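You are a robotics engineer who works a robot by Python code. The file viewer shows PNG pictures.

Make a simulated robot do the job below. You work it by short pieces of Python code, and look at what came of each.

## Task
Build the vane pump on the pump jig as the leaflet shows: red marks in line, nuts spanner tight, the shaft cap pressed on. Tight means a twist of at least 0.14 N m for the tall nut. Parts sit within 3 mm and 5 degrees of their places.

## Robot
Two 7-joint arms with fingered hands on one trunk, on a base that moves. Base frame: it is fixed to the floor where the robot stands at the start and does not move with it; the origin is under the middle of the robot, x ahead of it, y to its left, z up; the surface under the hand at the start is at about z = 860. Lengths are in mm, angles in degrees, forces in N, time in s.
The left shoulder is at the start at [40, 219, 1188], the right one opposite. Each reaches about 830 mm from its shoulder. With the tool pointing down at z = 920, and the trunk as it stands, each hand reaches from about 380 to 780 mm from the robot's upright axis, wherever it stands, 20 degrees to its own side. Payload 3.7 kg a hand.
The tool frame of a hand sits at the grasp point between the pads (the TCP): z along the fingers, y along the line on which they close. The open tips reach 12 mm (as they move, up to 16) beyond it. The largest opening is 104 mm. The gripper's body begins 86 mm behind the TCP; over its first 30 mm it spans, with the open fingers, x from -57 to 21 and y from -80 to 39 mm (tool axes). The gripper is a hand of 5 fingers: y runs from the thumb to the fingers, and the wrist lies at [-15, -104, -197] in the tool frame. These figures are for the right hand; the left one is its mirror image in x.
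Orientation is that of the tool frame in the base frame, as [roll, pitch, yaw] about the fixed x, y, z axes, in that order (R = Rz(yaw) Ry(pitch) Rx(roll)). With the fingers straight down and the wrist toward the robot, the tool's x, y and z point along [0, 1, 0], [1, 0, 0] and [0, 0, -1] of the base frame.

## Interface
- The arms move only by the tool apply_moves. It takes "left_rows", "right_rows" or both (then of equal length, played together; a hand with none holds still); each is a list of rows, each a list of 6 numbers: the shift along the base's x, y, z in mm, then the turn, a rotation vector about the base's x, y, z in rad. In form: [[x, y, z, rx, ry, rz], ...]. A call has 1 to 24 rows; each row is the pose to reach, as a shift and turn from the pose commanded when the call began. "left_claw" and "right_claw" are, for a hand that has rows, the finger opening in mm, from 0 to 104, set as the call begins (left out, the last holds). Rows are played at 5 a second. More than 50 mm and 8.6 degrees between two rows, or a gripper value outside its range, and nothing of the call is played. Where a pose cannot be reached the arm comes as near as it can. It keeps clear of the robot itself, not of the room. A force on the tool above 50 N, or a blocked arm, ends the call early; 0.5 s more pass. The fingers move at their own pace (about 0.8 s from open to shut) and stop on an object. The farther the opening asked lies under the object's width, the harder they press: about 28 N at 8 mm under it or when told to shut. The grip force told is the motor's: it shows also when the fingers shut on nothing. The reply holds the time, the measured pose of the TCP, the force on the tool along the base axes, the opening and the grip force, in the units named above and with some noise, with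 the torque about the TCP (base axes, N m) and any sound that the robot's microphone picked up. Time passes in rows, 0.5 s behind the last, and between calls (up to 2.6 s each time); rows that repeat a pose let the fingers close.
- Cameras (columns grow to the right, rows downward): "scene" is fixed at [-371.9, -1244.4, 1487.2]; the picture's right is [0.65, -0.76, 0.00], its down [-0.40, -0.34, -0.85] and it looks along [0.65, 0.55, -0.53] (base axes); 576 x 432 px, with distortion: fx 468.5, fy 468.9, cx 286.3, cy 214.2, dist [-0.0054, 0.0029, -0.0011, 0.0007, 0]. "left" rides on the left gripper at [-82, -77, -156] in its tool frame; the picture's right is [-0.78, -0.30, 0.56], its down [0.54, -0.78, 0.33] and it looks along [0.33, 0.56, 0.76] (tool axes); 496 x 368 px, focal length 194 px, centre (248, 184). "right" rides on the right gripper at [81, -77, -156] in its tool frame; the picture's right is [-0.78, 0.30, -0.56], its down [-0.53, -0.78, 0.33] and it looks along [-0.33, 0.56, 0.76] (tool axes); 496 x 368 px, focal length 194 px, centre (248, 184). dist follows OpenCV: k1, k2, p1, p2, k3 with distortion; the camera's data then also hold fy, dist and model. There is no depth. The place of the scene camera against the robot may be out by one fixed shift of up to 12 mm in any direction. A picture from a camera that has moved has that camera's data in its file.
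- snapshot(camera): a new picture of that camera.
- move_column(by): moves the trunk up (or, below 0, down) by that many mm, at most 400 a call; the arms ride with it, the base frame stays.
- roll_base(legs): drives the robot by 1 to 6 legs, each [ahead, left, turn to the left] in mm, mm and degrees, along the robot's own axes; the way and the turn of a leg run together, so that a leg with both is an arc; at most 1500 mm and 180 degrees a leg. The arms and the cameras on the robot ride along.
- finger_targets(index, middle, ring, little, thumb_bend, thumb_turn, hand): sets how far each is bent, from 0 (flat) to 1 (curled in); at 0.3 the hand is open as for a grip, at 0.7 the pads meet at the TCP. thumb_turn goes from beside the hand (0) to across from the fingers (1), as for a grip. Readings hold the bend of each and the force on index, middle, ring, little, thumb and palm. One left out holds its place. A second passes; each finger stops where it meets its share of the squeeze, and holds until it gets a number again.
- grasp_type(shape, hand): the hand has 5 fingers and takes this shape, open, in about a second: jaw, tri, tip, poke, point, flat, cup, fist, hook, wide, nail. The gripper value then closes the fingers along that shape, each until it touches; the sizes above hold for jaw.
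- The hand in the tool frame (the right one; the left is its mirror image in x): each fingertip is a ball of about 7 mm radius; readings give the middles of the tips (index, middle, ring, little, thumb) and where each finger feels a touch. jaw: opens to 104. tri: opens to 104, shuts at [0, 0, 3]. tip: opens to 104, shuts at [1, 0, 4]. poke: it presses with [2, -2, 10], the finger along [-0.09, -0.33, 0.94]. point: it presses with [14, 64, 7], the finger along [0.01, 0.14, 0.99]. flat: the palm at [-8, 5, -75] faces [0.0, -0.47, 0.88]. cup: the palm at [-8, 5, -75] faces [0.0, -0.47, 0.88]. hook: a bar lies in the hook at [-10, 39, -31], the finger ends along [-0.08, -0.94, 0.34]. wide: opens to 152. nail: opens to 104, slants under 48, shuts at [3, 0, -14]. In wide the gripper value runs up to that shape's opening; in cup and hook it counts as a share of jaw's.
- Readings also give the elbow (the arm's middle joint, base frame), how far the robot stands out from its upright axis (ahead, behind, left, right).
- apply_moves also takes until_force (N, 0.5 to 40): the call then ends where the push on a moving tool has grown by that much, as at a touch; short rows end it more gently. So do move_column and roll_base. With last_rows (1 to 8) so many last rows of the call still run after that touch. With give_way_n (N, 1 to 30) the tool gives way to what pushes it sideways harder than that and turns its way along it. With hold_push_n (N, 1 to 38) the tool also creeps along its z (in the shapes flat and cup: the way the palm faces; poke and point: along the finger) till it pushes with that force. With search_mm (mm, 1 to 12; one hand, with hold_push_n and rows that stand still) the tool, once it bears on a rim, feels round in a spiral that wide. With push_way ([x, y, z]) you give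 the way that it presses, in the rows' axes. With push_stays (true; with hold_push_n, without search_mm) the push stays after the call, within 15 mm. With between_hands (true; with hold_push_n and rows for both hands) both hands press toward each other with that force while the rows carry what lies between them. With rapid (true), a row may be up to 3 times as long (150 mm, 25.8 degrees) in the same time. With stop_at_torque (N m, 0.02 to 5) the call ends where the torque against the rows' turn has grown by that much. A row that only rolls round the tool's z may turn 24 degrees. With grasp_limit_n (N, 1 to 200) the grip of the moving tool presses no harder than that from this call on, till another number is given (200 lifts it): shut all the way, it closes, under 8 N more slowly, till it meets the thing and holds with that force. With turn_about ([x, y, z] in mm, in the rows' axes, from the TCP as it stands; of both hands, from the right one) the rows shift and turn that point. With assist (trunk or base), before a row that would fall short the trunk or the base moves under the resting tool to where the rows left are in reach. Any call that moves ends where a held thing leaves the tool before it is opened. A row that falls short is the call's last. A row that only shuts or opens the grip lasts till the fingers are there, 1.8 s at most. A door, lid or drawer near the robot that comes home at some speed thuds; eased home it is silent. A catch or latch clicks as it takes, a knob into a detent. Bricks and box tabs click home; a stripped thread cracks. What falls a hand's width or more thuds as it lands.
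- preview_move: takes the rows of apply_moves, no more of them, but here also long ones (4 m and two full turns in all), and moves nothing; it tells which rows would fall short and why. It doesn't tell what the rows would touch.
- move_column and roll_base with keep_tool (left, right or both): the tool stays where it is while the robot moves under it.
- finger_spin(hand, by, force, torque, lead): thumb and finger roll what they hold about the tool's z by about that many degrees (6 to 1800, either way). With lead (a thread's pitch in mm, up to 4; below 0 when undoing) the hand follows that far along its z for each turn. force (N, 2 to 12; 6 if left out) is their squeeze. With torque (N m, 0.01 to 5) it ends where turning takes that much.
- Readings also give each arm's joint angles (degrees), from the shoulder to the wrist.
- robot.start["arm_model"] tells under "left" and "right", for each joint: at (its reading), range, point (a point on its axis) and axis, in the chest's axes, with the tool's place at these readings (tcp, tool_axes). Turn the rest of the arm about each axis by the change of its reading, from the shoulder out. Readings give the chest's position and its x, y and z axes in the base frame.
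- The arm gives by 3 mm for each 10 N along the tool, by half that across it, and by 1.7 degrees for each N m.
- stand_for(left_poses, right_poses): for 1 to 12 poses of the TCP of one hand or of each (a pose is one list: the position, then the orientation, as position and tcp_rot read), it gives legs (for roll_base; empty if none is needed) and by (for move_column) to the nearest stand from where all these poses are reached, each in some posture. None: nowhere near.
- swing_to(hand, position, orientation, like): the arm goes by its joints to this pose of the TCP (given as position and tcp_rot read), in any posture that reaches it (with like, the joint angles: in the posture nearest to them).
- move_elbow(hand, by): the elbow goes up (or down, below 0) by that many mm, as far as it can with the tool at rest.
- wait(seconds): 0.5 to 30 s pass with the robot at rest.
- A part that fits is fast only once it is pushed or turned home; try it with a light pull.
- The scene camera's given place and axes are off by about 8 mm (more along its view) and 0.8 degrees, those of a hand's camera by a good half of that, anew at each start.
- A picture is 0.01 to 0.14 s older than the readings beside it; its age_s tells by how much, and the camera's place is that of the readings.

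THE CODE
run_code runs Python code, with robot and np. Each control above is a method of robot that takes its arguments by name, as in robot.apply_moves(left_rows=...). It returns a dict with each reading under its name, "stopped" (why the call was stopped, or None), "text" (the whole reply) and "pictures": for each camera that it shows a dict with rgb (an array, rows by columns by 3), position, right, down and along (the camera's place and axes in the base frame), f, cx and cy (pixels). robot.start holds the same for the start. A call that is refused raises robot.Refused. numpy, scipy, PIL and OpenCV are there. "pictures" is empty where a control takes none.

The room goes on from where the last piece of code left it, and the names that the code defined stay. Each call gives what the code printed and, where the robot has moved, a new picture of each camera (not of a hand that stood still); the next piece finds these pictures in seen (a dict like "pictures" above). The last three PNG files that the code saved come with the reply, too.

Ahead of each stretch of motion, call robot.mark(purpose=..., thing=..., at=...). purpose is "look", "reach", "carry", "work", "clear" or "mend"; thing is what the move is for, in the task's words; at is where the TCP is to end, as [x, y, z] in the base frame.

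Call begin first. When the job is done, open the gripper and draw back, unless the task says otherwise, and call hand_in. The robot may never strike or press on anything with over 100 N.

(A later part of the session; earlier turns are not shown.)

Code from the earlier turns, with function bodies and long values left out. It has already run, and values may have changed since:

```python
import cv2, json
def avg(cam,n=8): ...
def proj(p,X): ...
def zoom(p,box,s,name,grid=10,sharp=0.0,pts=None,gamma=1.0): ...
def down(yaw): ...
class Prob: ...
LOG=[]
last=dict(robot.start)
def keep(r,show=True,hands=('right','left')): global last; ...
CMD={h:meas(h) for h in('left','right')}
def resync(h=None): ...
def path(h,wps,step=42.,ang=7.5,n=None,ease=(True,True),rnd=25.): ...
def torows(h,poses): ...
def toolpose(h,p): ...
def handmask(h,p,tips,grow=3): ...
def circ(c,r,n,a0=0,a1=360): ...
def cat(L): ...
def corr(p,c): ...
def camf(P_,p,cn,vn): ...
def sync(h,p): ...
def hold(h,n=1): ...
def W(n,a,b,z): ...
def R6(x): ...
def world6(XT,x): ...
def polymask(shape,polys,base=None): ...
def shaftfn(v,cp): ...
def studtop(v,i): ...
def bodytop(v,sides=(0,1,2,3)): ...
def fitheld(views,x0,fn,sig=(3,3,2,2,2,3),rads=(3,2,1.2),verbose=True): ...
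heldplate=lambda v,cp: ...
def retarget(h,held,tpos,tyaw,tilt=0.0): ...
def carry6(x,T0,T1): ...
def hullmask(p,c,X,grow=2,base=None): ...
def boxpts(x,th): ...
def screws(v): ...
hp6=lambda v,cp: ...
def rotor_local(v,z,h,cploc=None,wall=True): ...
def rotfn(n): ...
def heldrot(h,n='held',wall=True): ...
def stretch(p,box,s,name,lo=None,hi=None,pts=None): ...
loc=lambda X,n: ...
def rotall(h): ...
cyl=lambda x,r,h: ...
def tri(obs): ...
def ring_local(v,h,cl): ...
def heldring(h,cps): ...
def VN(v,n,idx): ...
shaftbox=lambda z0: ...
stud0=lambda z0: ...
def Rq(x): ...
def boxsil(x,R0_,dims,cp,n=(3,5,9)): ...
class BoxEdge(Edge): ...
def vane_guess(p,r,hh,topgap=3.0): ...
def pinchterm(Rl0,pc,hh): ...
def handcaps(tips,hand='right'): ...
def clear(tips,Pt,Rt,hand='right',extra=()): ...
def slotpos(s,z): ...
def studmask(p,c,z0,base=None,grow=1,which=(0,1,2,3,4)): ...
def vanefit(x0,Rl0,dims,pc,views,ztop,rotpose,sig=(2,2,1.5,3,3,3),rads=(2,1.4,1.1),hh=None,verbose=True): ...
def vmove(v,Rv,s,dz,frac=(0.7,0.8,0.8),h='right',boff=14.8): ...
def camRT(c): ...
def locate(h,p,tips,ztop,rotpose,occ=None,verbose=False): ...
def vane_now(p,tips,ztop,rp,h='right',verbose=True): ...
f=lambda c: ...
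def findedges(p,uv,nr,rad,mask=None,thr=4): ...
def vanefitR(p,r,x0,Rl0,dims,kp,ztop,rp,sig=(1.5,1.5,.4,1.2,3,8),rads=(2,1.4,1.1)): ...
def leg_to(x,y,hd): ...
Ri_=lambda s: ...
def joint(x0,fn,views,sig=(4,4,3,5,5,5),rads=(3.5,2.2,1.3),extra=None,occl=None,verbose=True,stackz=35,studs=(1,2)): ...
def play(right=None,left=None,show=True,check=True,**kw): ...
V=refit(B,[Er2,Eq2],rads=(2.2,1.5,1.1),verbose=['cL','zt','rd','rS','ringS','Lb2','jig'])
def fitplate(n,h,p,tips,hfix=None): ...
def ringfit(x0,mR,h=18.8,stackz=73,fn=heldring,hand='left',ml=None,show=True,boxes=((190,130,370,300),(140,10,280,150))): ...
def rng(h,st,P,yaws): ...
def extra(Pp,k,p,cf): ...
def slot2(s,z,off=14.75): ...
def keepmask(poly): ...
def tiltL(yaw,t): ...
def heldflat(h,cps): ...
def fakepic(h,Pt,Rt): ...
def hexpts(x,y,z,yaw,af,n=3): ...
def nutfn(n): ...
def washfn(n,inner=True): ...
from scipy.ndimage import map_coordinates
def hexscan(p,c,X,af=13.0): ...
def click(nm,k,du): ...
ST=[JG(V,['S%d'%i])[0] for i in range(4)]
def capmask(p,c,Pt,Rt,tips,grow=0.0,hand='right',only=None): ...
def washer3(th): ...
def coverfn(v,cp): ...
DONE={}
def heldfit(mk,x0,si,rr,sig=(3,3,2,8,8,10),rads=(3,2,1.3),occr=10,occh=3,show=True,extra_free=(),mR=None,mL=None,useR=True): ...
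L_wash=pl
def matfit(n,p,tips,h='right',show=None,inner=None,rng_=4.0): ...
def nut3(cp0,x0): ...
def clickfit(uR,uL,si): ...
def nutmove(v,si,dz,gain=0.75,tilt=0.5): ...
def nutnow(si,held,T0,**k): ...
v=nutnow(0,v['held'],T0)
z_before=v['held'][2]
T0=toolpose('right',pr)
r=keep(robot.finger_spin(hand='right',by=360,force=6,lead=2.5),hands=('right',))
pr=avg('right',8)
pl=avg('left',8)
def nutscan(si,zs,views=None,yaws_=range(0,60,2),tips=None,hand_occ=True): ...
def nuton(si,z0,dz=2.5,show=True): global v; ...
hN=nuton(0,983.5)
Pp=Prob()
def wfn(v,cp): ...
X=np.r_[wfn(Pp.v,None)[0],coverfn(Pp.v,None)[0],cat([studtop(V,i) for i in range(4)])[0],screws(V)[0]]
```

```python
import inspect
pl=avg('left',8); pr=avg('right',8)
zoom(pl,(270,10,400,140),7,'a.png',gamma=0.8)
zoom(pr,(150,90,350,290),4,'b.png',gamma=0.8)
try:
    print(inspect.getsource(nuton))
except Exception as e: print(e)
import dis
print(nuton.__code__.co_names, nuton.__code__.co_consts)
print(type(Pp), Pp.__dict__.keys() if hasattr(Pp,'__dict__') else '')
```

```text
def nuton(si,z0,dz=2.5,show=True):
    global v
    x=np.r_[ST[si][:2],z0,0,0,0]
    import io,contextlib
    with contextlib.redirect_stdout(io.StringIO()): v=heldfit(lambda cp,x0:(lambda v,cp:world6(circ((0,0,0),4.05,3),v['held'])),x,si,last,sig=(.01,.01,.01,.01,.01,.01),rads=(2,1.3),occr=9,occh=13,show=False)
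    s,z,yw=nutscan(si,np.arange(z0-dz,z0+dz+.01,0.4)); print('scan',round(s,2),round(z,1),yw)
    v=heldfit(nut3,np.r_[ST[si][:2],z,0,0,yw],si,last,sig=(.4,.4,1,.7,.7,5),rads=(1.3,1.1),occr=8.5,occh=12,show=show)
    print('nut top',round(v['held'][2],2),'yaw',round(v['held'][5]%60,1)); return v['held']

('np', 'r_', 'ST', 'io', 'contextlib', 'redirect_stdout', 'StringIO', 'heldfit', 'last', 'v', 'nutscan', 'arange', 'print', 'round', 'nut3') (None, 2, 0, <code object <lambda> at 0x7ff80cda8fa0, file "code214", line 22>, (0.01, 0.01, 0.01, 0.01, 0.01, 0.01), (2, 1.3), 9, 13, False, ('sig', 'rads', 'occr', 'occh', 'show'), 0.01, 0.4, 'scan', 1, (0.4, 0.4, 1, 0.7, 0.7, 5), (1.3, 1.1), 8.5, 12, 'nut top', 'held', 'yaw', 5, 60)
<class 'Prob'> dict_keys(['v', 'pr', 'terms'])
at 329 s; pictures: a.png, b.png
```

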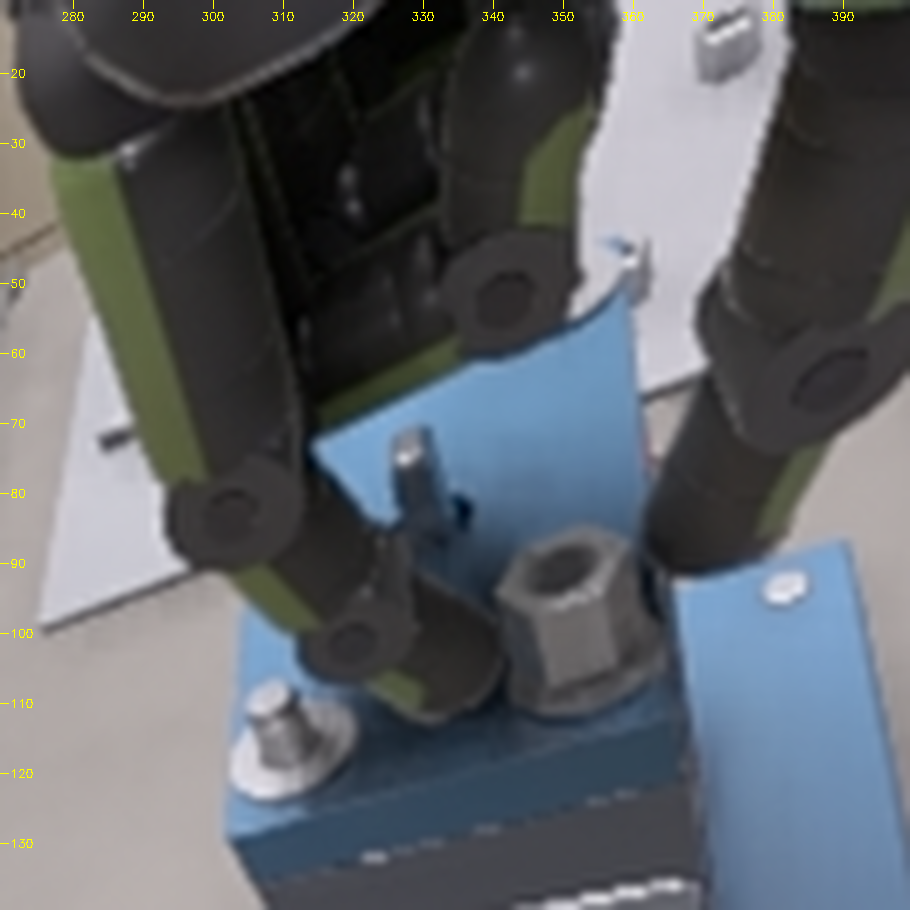

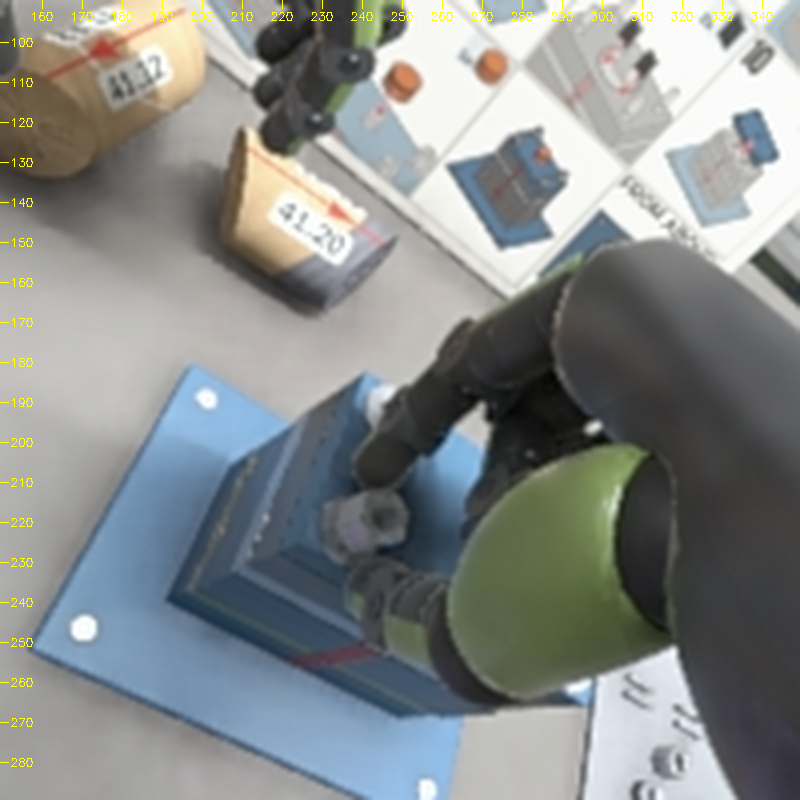

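```python
cLc=corr(pl,V['cL']+v['vw1']); cRc=corr(pr,V['cR']+v['vw0'])
def box(z): return np.array([W('jig',a,b,0)*[1,1,0]+[0,0,z] for a,b in [(t,52.86) for t in np.linspace(-28.89,28.89,12)]+[(28.89,t) for t in np.linspace(-52.86,52.86,16)]+[(-28.89,t) for t in np.linspace(-52.86,52.86,16)]])
def ring(c,r,z,n=16): a=np.arange(n)*2*np.pi/n; return np.c_[c[0]+r*np.cos(a),c[1]+r*np.sin(a),np.full(n,z)]
P=np.r_[box(966.5),box(953.7)[:12],ring(ST[3],9.19,968.5),ring(ST[0],9.19,968.5),ring(ST[3],3,979,8),hexpts(*ST[0][:2],984.3,21.7,13)[0]]
stretch(pl,(290,65,380,145),11,'a.png',lo=20,hi=200,pts=proj(cLc,P))
stretch(pl,(290,65,380,145),11,'b.png',lo=20,hi=200)
stretch(pr,(190,170,280,260),10,'c.png',lo=20,hi=200,pts=proj(cRc,P))
```

```text
at 329 s; pictures: a.png, b.png, c.png
```

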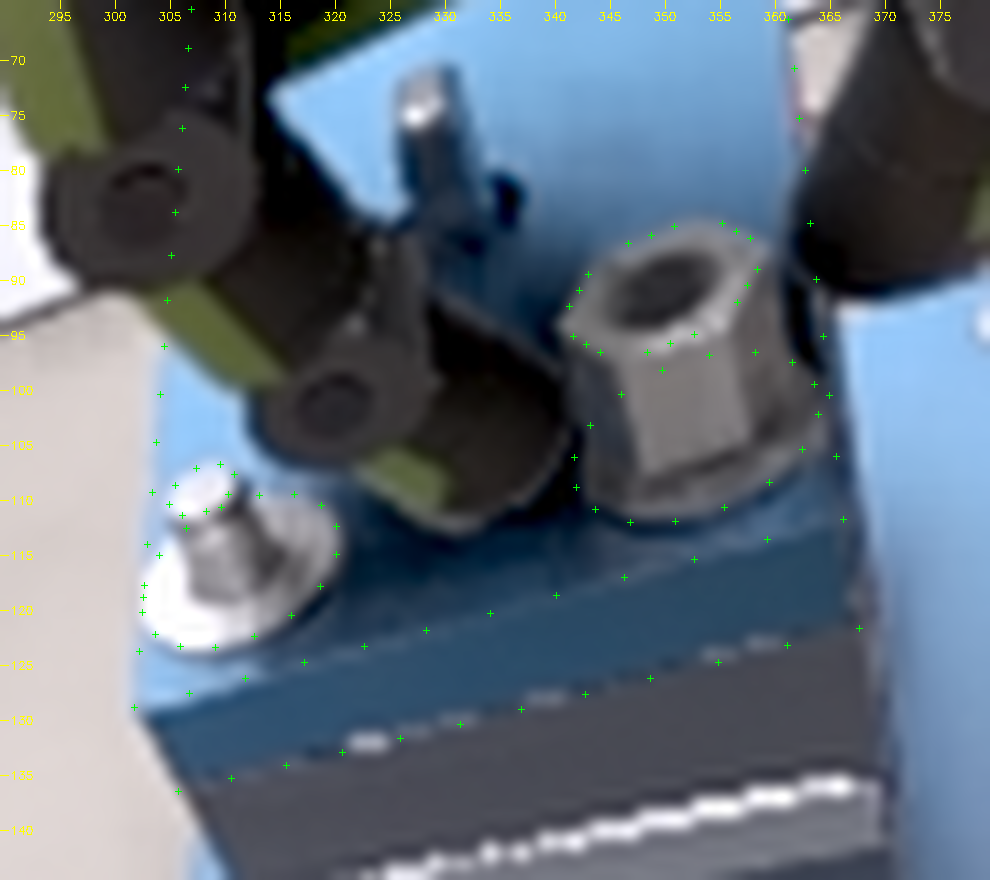

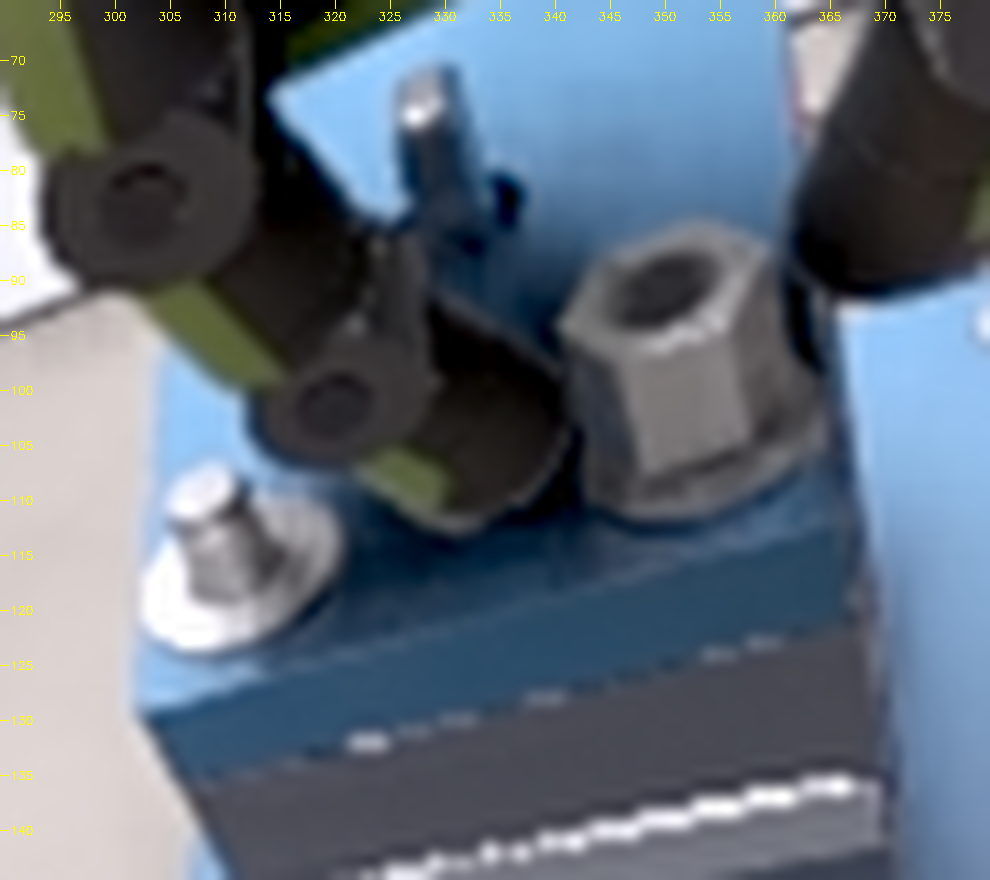

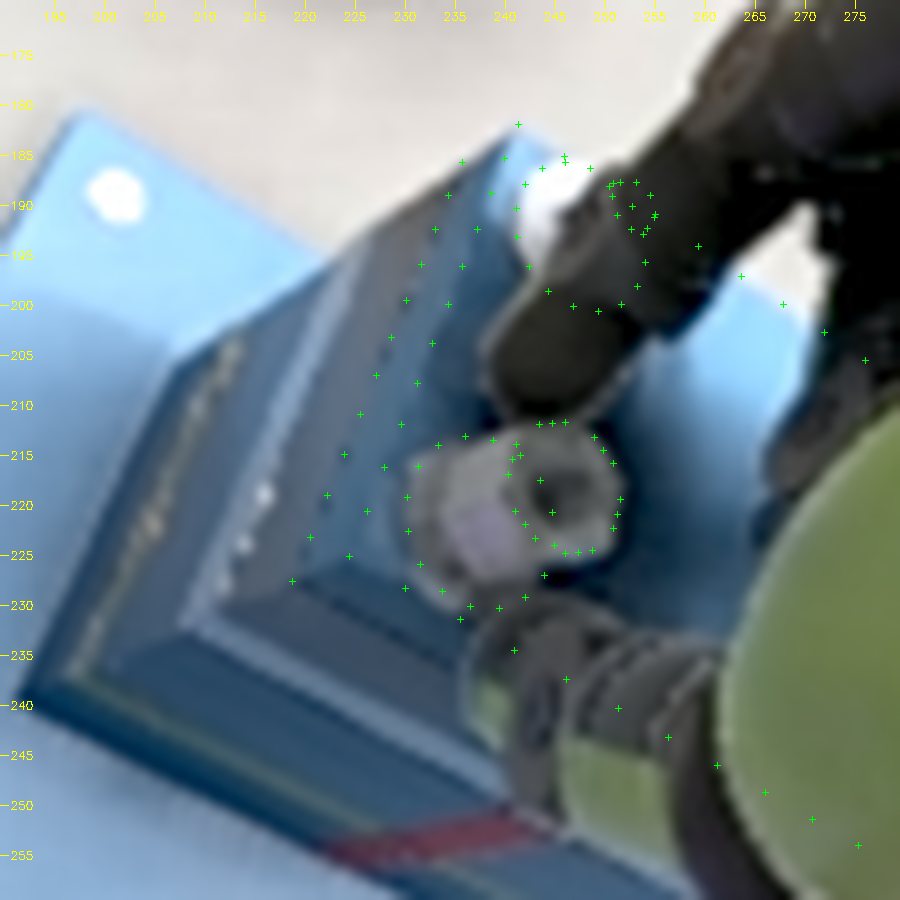

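```python
ZC=966.7; V['cov']=V['cov'].copy(); V['cov'][2]=ZC
robot.mark(purpose='work',thing='tall nut',at=[182.5,-635,982])
r=keep(robot.finger_spin(hand='right',by=1340,force=6,torque=0.05,lead=0.7),hands=('right',))
print(r['text'][-700:])
pr=avg('right',8); pl=avg('left',8)
stretch(pl,(290,65,380,145),11,'c.png',lo=20,hi=200)
x=nuton(0,981.5,dz=3)
```

```text
t 382.5 stopped: the twist at the wrist rose to the torque asked for
  right [183.1, -635.3, 978.8] [178.7, -1.4, 47.3] F [-0.4, -0.4, 0.2] T [-0.01, 0.01, -0.03] w 14.3 g 0.1 ff [0.3, 0.0, 0.0, 0.1, 0.7, 0.0]
4, 1.0]
right_finger forces: [0.3, 0.0, 0.0, 0.1, 0.7, 0.0]
right_fingertips: [[1.1, 10.7, 2.7], [-8.7, -2.0, -59.2], [-25.6, -3.8, -64.6], [-36.5, -5.7, -70.6], [-1.2, -13.5, 1.5]]
right_touch: [[2.2, 9.7, 7.8], -, -, -, [-0.8, -7.9, 3.1]]
right_joint angles: [85.6, 9.2, -86.9, 110.8, 54.2, -116.5, 123.1]
right_elbow: [59.0, -868.8, 1157.5]
trunk travel left (down, up): [-417.0, 55.0]
robot x, y, heading: [-232.9, -553.7, -12.8]
stands out: [581.0, 332.0, 513.0, 306.0]
chest position: [-229.8, -547.6, 1179.0]
chest axes: [[0.9757, -0.219, -0.0025], [0.2189, 0.9757, -0.0011], [0.0027, 0.0006, 1.0]]
fingers rolled: 849.0
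strokes: 20
stopped: the twist at the wrist rose to the torque asked for
scan 10.63 981.3 44
held [ 182.61 -633.51  980.99   -0.11   -0.17   42.68] +- [0.13 0.31 0.36 0.65 0.64 2.62]
vw0 [-0.03 -0.04 -0.07  0.54 -0.39 -0.61 -0.    0.   -0.  ] +- [0.09 0.09 0.08 0.36 0.37 0.53 0.   0.   0.  ]
vw1 [ 0.08  0.14 -0.05 -0.47 -0.66 -0.53 -0.   -0.    0.  ] +- [0.08 0.08 0.07 0.33 0.36 0.39 0.   0.   0.  ]
wrms 0.468 179
rel stud 0 (a,b,z) [-0.02  0.1   2.01] tilt(a,b axes) [ 0.08 -0.18 -0.  ] in tool [ 0.75 -1.63 -2.97]
nut top 980.99 yaw 42.7
at 382 s; pictures: scene, right, c.png, a.png, b.png
```

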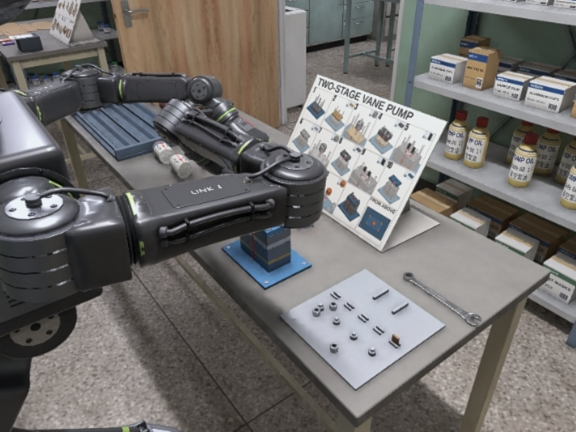

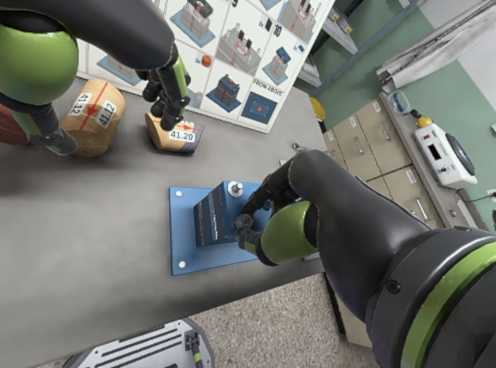

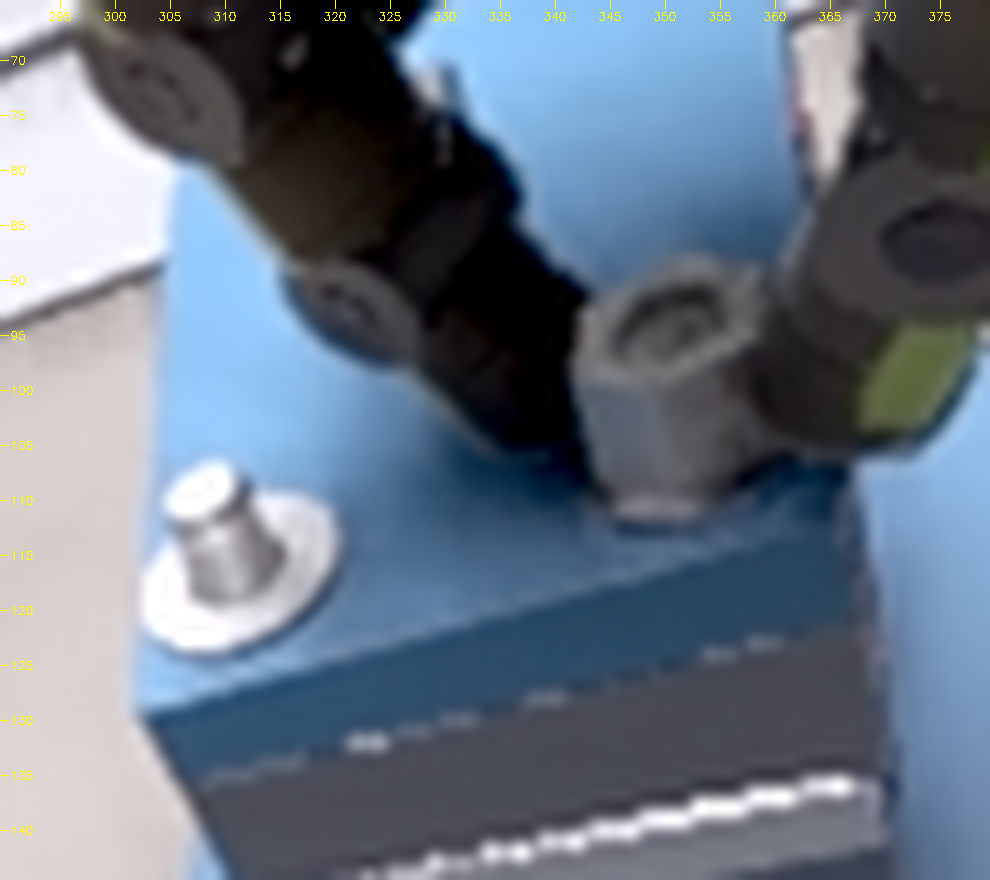

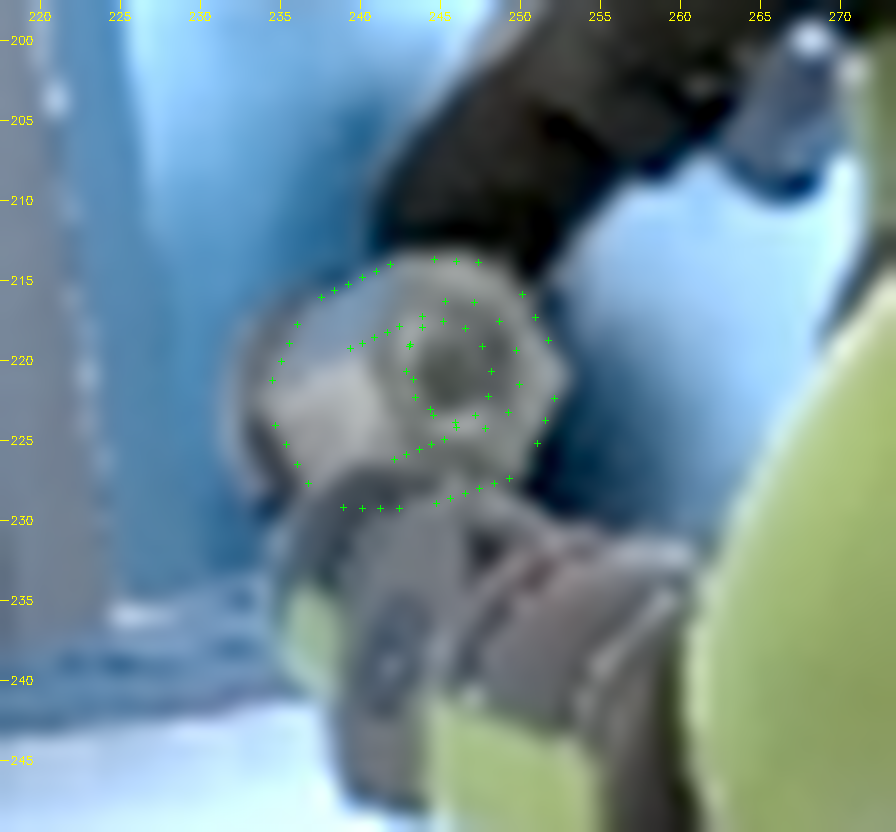

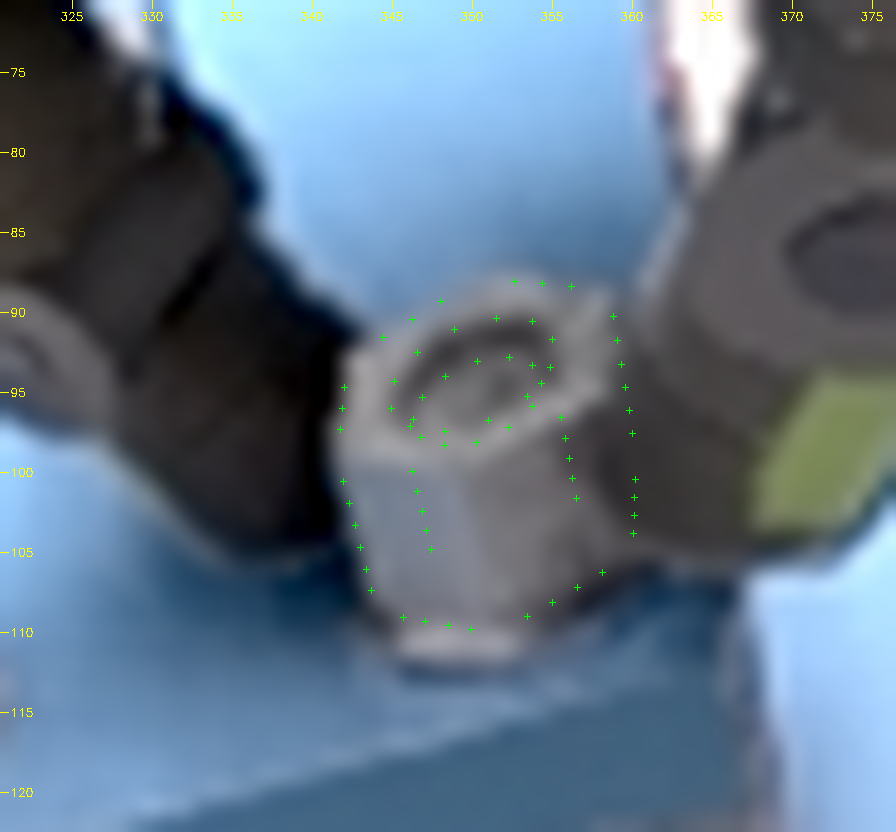

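```python
DONE[0]=14
print(V['nA'],V['nB'],V['nD'])
sync('right',pr)
print(r['text'][:900])
```

```text
[ 126.45 -868.78  874.43   29.34] [ 158.47 -882.88  874.43   46.36] [  79.59 -943.1   874.38   17.49]
sync right [ 183.42 -635.16  978.04] [178.52  -1.59  47.26]
clock: 382.5
left_position: [296.3, -547.0, 968.9]
left_tcp_rot: [173.2, 3.9, 15.9]
left_ft_force: [0.5, 0.2, -0.8]
left_mean force: [0.08, -0.19, -0.02]
left_wrist_torque: [0.01, -0.02, 0.01]
left_width: 67.0
left_finger_force: 0.0
left_shape: jaw
left_bend: [0.44, 0.45, 0.45, 0.45, 0.45, 0.99]
left_finger forces: [0.1, 0.1, 0.0, 0.0, 0.1, 0.0]
left_fingertips: [[-5.7, 40.2, 3.2], [11.2, 40.9, 3.8], [28.0, 41.0, 0.9], [42.5, 42.1, -13.2], [-0.1, -41.0, 3.4]]
left_joint angles: [80.5, 48.1, -81.8, 96.3, 99.8, -50.3, -17.9]
left_elbow: [121.6, -173.1, 1145.8]
right_position: [183.1, -635.3, 978.8]
right_tcp_rot: [178.7, -1.4, 47.3]
right_ft_force: [-0.4, -0.4, 0.2]
right_mean force: [0.25, -0.06, 1.27]
right_wrist_torque: [-0.01, 0.01, -0.03]
right_width: 14.3
right_finger_force: 0.1
right_shape: tip
right_bend: [0.67, 1.0, 1.0, 1.0, 0.64, 1.0]
right_finger forces: [0.3, 0.0, 0.0, 0.1, 0.
at 382 s; pictures: none, as the robot has not moved
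```

```python
def hover_nut(n,yaw,z=895):
    R=down(yaw); P=np.r_[V[n][:2],z]-R@np.array([1.5,-0.5,0]); return P,R
P,R=hover_nut('nD',107.5)
P0=CMD['right'][0]
up=np.r_[P0[:2],1016]; d=P-up; d[2]=0; d/=np.linalg.norm(d)
wps=[(up,None),(up+d*150+[0,0,2],80),(P+[0,0,35]-d*10,107.5),(P,107.5)]
ps=path('right',wps,rnd=14)
for p_,R_ in ps: print(np.round(p_,1),round(np.degrees(np.arctan2(R_[1,0],R_[0,0])),1))
print(robot.preview_move(right_rows=torows('right',ps))['text'])
```

```text
[ 183.4 -635.2  995.6] 47.3
[ 179.  -648.4 1016.2] 50.3
[ 169.  -678.6 1016.6] 57.3
[ 158.9 -708.8 1017. ] 64.2
[ 148.9 -739.  1017.5] 71.1
[ 138.8 -769.2 1017.8] 78.1
[ 127.8 -802.4 1004.1] 84.4
[ 116.9 -835.1  985.8] 90.1
[ 106.  -867.7  967.5] 95.8
[  95.1 -900.4  949.3] 101.5
[  84.7 -931.9  929.3] 106.8
[  81.5 -941.3  906.2] 107.5
[  80.5 -944.4  895. ] 107.5
every row is in reach
right fingertips at the last pose, as now bent (base frame): [[91.0, -941.0, 893.0], [82.0, -954.0, 955.0], [85.0, -971.0, 961.0], [86.0, -982.0, 966.0], [68.0, -951.0, 894.0]]
at 382 s; pictures: scene
```

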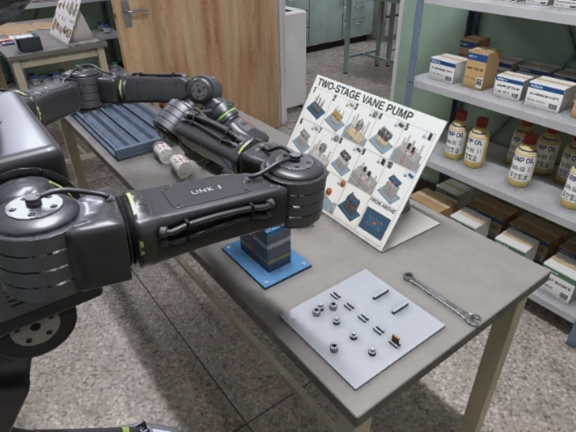

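```python
robot.mark(purpose='reach',thing='tall nut',at=[float(P[0]),float(P[1]),877.])
r=play(right=ps,right_claw=21)
pr=avg('right',8); sync('right',pr); tips=r['right_fingertips']; print(tips)
xn=matfit('nD',pr,tips,show='a.png')
pl=avg('left',8); stretch(pl,(290,30,380,135),9,'c.png',lo=20,hi=200)
```

```text
t 386.0 stopped: None
  right [80.5, -943.1, 897.5] [-179.9, 0.0, 107.4] F [-0.8, -0.1, 0.6] T [-0.01, 0.01, 0.02] w 19.1 g 0.1 ff [0.0, 0.0, 0.0, 0.1, 0.1, 0.0]
  >> right joints allow a turn about the tool's z of: [140.0, -190.0]
sync right [  80.09 -942.83  897.21] [-179.87    0.07  107.34]
[[-0.1, 16.5, 3.7], [-8.9, -4.6, -46.9], [-25.3, -7.1, -55.0], [-36.0, -7.6, -61.2], [-0.9, -20.1, 2.7]]
nD [  80.61 -942.85  874.4    17.68] +- [0.22 0.17 0.3  2.62]
wrms 0.404 28
nD in tool [-0.15  0.54 22.81]
at 386 s; pictures: scene, right, a.png, c.png
```

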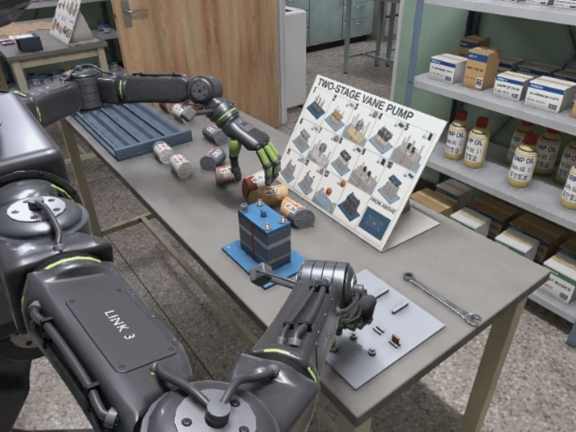

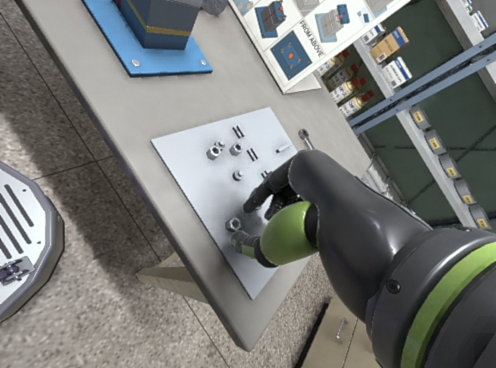

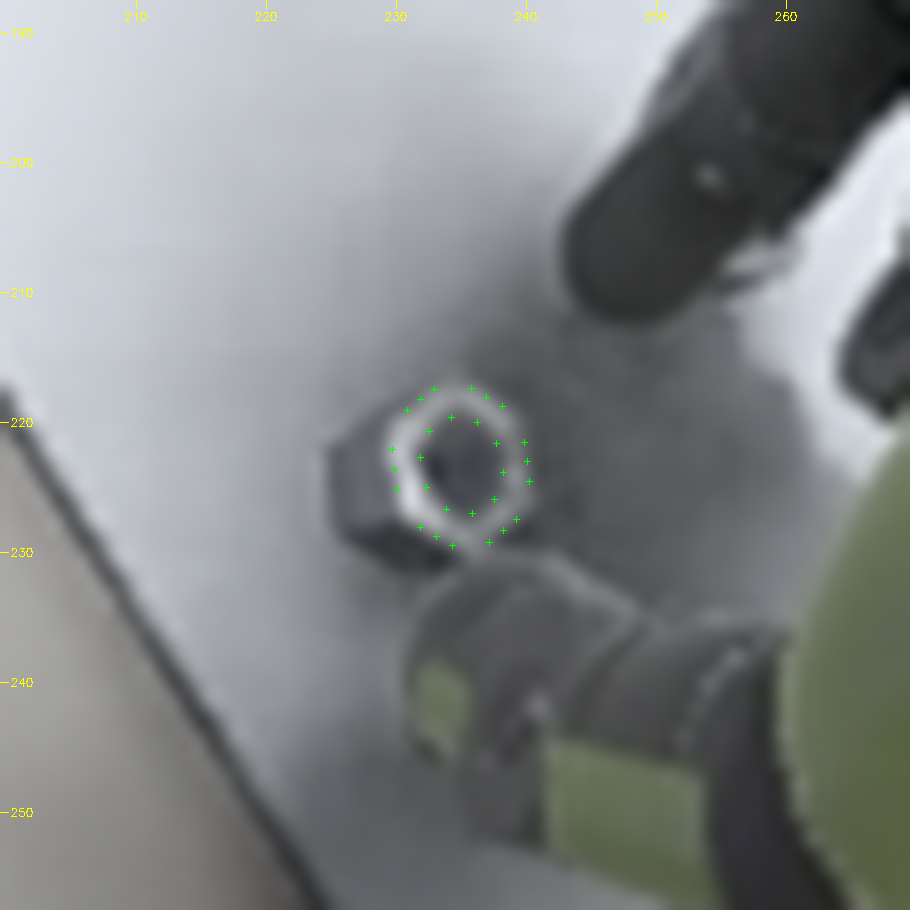

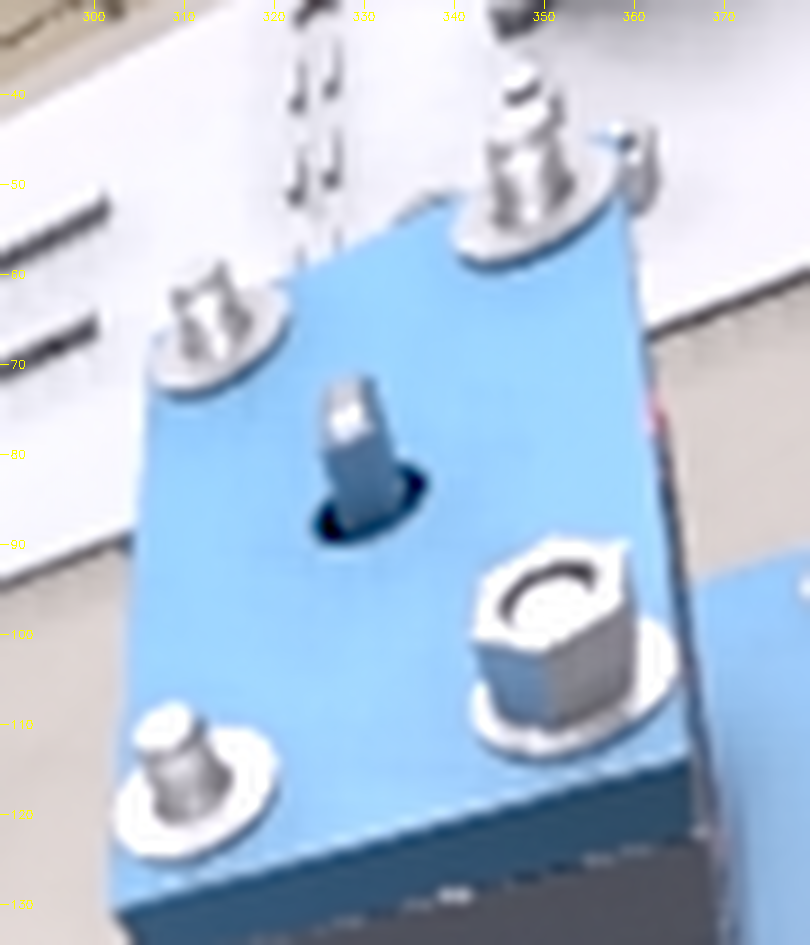

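```python
for l in LOG[-14:]:
    print(l['clock'],l['stopped'],l['right_position'],l['right_tcp_rot'],l['right_width'],l['right_fingertips'][0],l['right_fingertips'][4],l['right_finger forces'],l['right_ft_force'])
```

```text
296.0 None [181.2, -759.4, 1003.5] [179.7, -0.1, 80.1] 28.8 [2.1, 20.7, -13.9] [1.5, -22.1, -15.0] [0.0, 0.0, 0.0, 0.0, 0.1, 0.0] [0.2, -0.3, -0.9]
296.9 None [181.2, -759.1, 1003.3] [179.7, -0.1, 80.1] 97.5 [0.0, 57.7, 2.3] [1.1, -58.9, 1.8] [0.0, 0.0, 0.1, 0.0, 0.1, 0.1] [-0.3, 0.1, -0.2]
299.9 None [110.6, -933.3, 894.5] [180.0, 0.1, 83.4] 20.5 [0.2, 16.6, 3.5] [-0.6, -19.5, 2.4] [0.1, 0.0, 0.0, 0.1, 0.0, 0.0] [-0.5, 0.6, 0.1]
301.2 None [111.3, -931.2, 877.4] [179.9, 0.1, 83.4] 20.6 [0.2, 16.6, 3.5] [-0.6, -19.5, 2.4] [0.0, 0.1, 0.0, 0.1, 0.0, 0.1] [0.3, 0.8, 0.0]
302.1 stopped in row 2 (right hand): the force on the tool changed by as much as was asked; the commanded pose now lies on the row's line, as far along as the tool got [111.5, -931.1, 877.3] [180.0, 0.1, 83.4] 20.1 [0.2, 16.6, 3.5] [-0.6, -19.5, 2.4] [0.0, 0.0, 0.0, 0.1, 0.7, 0.1] [0.5, -0.4, -0.1]
304.0 None [111.7, -931.5, 878.1] [180.0, 0.1, 83.4] 10.3 [1.6, 10.9, 3.8] [-0.6, -12.8, 2.1] [6.5, 0.1, 0.0, 0.0, 6.0, 0.0] [0.2, 0.4, 0.0]
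307.9 None [183.7, -633.6, 999.3] [179.8, 0.1, 78.3] 10.3 [1.6, 10.9, 3.8] [-0.6, -12.8, 2.1] [5.9, 0.0, 0.0, 0.0, 5.9, 0.0] [0.1, 0.2, -0.2]
308.5 None [181.3, -635.7, 995.8] [178.6, -0.1, 78.3] 10.2 [1.6, 10.9, 3.8] [-0.6, -12.8, 2.1] [5.8, 0.1, 0.0, 0.0, 5.8, 0.1] [0.7, -0.2, 0.6]
309.2 None [183.3, -634.9, 995.6] [178.2, -0.5, 78.3] 9.4 [1.6, 10.9, 3.8] [0.3, -12.3, 3.2] [6.0, 0.1, 0.1, 0.0, 6.0, 0.0] [0.1, 0.6, 0.1]
310.6 None [182.4, -635.9, 989.9] [178.4, -0.5, 78.2] 9.4 [1.6, 10.9, 3.8] [0.3, -12.3, 3.2] [6.2, 0.1, 0.1, 0.1, 6.0, 0.0] [-0.1, -0.1, 0.3]
312.1 stopped in row 5 (right hand): the force on the tool changed by as much as was asked; the commanded pose now lies on the row's line, as far along as the tool got [183.9, -635.6, 986.6] [178.2, -0.4, 78.4] 9.7 [1.6, 10.9, 3.8] [-0.3, -11.8, 3.0] [6.1, 0.1, 0.0, 0.1, 6.5, 0.0] [0.0, -0.2, 2.1]
328.8 None [182.3, -635.2, 984.0] [178.2, -0.5, 78.4] 16.8 [5.7, 14.8, 4.1] [-5.0, -15.9, 3.0] [0.0, 0.0, 0.0, 0.0, 0.0, 0.0] [0.7, -0.4, 0.6]
382.5 the twist at the wrist rose to the torque asked for [183.1, -635.3, 978.8] [178.7, -1.4, 47.3] 14.3 [1.1, 10.7, 2.7] [-1.2, -13.5, 1.5] [0.3, 0.0, 0.0, 0.1, 0.7, 0.0] [-0.4, -0.4, 0.2]
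386.0 None [80.5, -943.1, 897.5] [-179.9, 0.0, 107.4] 19.1 [-0.1, 16.5, 3.7] [-0.9, -20.1, 2.7] [0.0, 0.0, 0.0, 0.1, 0.1, 0.0] [-0.8, -0.1, 0.6]
at 386 s; pictures: none, as the robot has not moved
```

```python
def pick_nut(xn,z=877.0,gain=0.8):
    P0,R0=CMD['right']; t=R0.T@(xn[:3]-P0); d=R0@np.array([t[0]-0.7,t[1]+0.8,0])*gain; d[2]=0
    P1=np.r_[P0[:2]+d[:2],z]; 
    ps=[(np.r_[P1[:2],P0[2]-5],R0),(np.r_[P1[:2],z+7],R0),(np.r_[P1[:2],z+2.5],R0),(P1,R0)]
    r=play(right=ps,check=False,until_force=3)
    return r
r=pick_nut(xn)
pr=avg('right',6); print(toolpose('right',pr)[0]); 
Pt,Rt=toolpose('right',pr); print('nut in tool',Rt.T@(xn[:3]-Pt))
zoom(pr,(205,185,285,255),11,'a.png',gamma=0.7)
```

```text
t 387.8 stopped: stopped in row 4 (right hand): the force on the tool changed by as much as was asked; the commanded pose now lies on the row's line, as far along as the tool got
  right [82.9, -943.0, 876.7] [-179.9, 0.0, 107.3] F [-1.2, 0.1, 0.6] T [0.02, 0.0, 0.04] w 20.4 g 0.0 ff [0.7, 0.1, 0.1, 0.1, 0.2, 0.1]
  >> right joints allow a turn about the tool's z of: [140.0, -190.0] | stopped in row 4 (right hand): the force on the tool changed by as much as was asked; the commanded pose now lies on the row's line, as far along as the tool got
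[  81.69 -942.92  879.47]
nut in tool [ 0.38 -1.01  5.07]
at 388 s; pictures: scene, right, a.png
```

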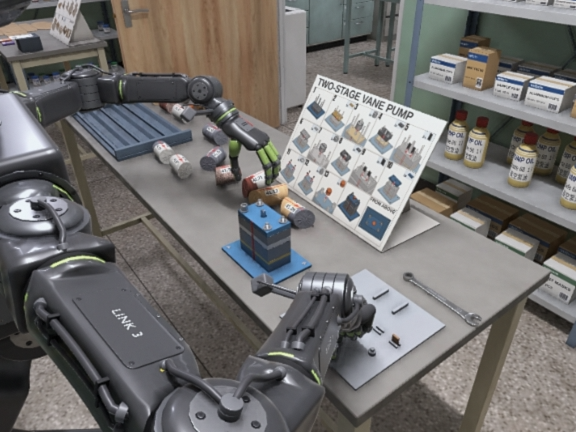

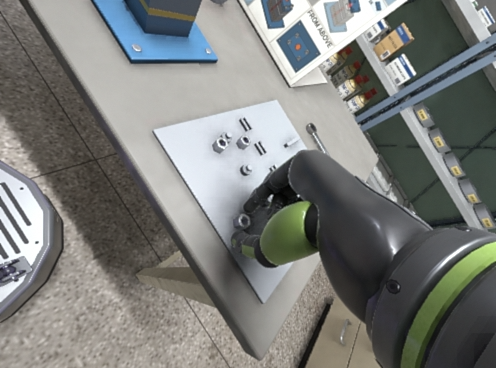

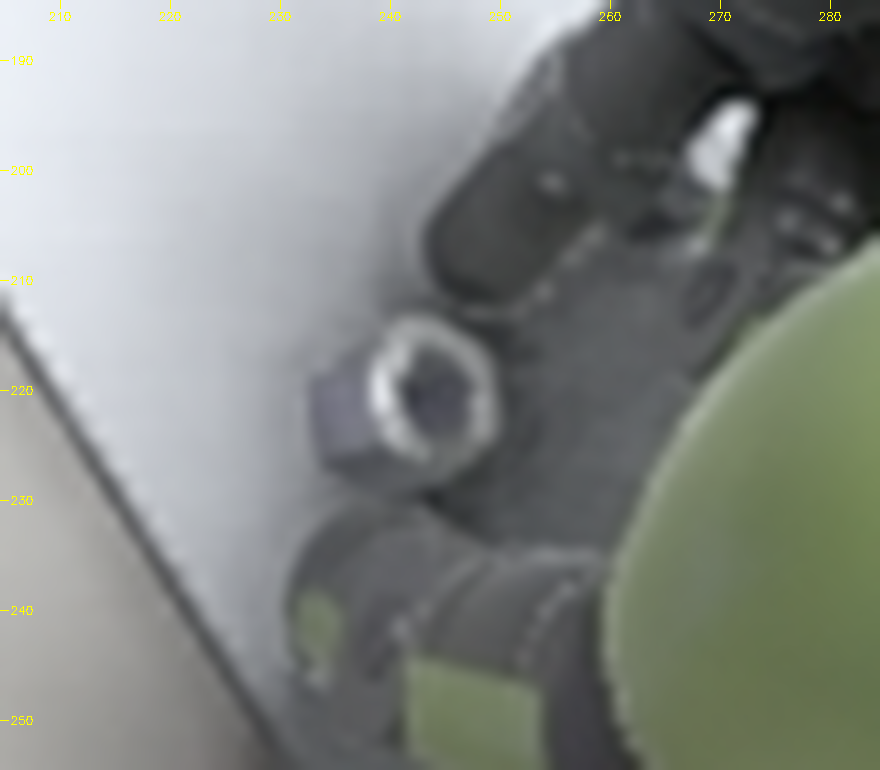

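```python
sync('right',pr); P0,R0=CMD['right']
r=play(right=[(np.r_[P0[:2],877.4],R0)],check=False)
r=play(right=hold('right',2),right_claw=0,grasp_limit_n=7,check=False)
pr=avg('right',6); print(toolpose('right',pr)[0],r['right_fingertips'])
Pt,Rt=toolpose('right',pr); print('nut in tool',Rt.T@(xn[:3]-Pt))
zoom(pr,(205,185,285,255),11,'a.png',gamma=0.7)
```

```text
sync right [  81.69 -942.92  879.47] [-179.94   -0.03  107.34]
t 388.0 stopped: None
  right [83.1, -943.0, 876.6] [-180.0, 0.1, 107.4] F [-0.2, 0.0, 3.2] T [0.0, 0.02, 0.02] w 20.2 g 0.1 ff [1.4, 0.1, 0.0, 0.0, 2.1, 0.0]
  >> right joints allow a turn about the tool's z of: [140.0, -190.0]
t 388.9 stopped: None
  right [83.4, -942.7, 876.9] [-179.9, 0.1, 107.3] F [-1.4, -0.2, 4.6] T [0.0, 0.09, 0.01] w 8.2 g 7.0 ff [2.6, 0.0, 0.0, 0.1, 7.2, 0.0]
  >> right joints allow a turn about the tool's z of: [140.0, -190.0]
[  82.17 -942.54  879.49] [[1.1, 11.9, 3.4], [-8.9, -4.6, -46.9], [-25.3, -7.1, -55.0], [-36.0, -7.6, -61.2], [1.2, -13.1, 3.8]]
nut in tool [ 0.17 -1.57  5.1 ]
at 389 s; pictures: scene, right, a.png
```

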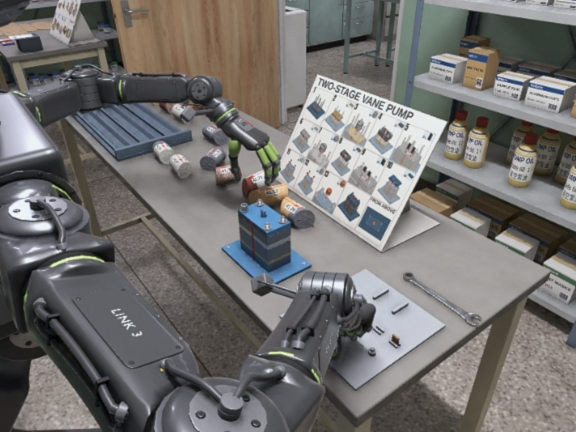

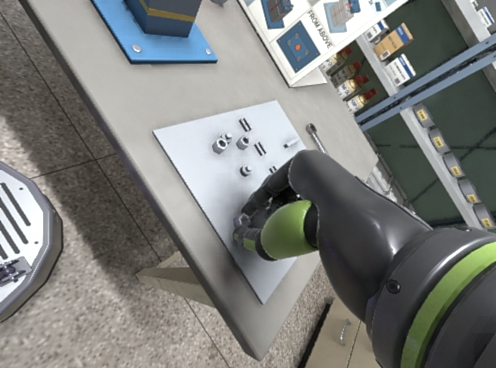

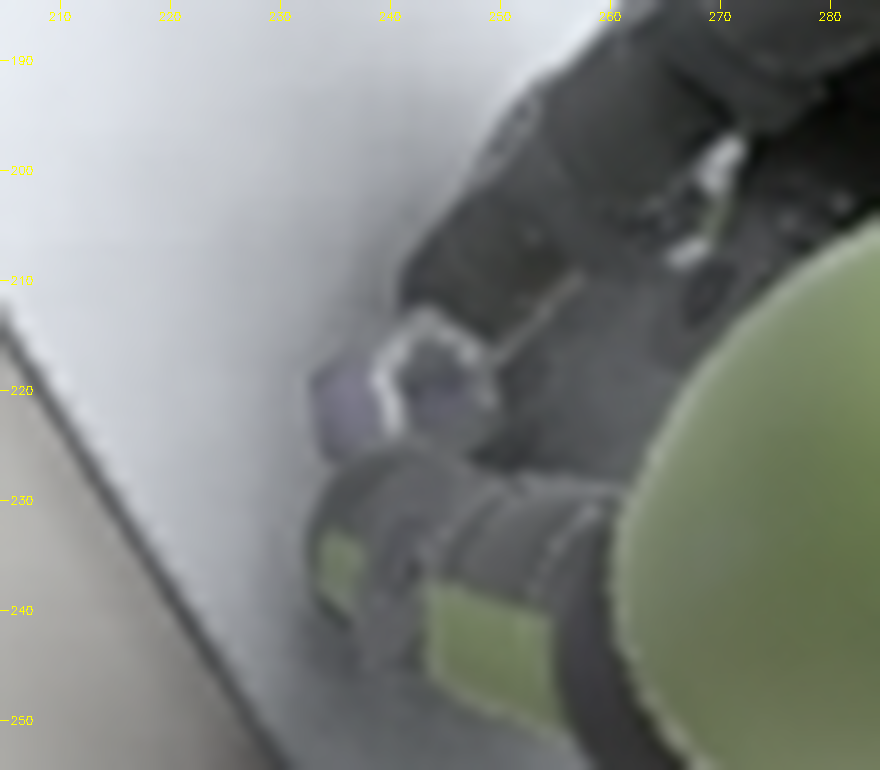

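```python
print(r['right_touch'], r['right_bend'])
for l in LOG[-12:]:
    print(l['clock'],l.get('right_touch'))
c=corr(pr,V['cR'])
P=np.r_[hexpts(*V['nA'],13)[0],hexpts(*V['nB'],13)[0],hexpts(*xn,13)[0]]
zoom(pr,(200,125,290,245),8,'a.png',gamma=0.8,pts=proj(c,P))
print(pr['position'], seen['right']['position'], r['pictures']['right']['position'] if 'right' in r['pictures'] else None)
```

```text
[[0.6, 7.0, 4.9], None, None, None, [3.2, -13.2, 9.5]] [0.66, 0.93, 0.95, 0.97, 0.67, 1.0]
304.0 [[0.7, 7.0, 4.1], None, None, None, [0.0, -7.0, 3.0]]
307.9 [[1.2, 7.0, 4.6], None, None, None, [0.2, -6.5, 3.5]]
308.5 [[1.6, 7.0, 4.4], None, None, None, [0.5, -6.1, 2.9]]
309.2 [[0.4, 7.0, 4.4], None, None, None, [1.2, -5.7, 3.3]]
310.6 [[-0.1, 7.4, 4.4], None, None, None, [1.0, -5.8, 3.1]]
312.1 [[1.2, 7.1, 3.7], None, None, None, [0.1, -6.6, 3.0]]
328.8 None
382.5 [[2.2, 9.7, 7.8], None, None, None, [-0.8, -7.9, 3.1]]
386.0 None
387.8 [[3.6, 18.4, 11.5], None, None, None, None]
388.0 [[3.3, 19.6, 12.2], None, None, None, [4.1, -22.3, 12.1]]
388.9 [[0.6, 7.0, 4.9], None, None, None, [3.2, -13.2, 9.5]]
[ -16.1 -887.8 1035.2] [ -16.1 -887.8 1035.2] None
at 389 s; pictures: a.png
```

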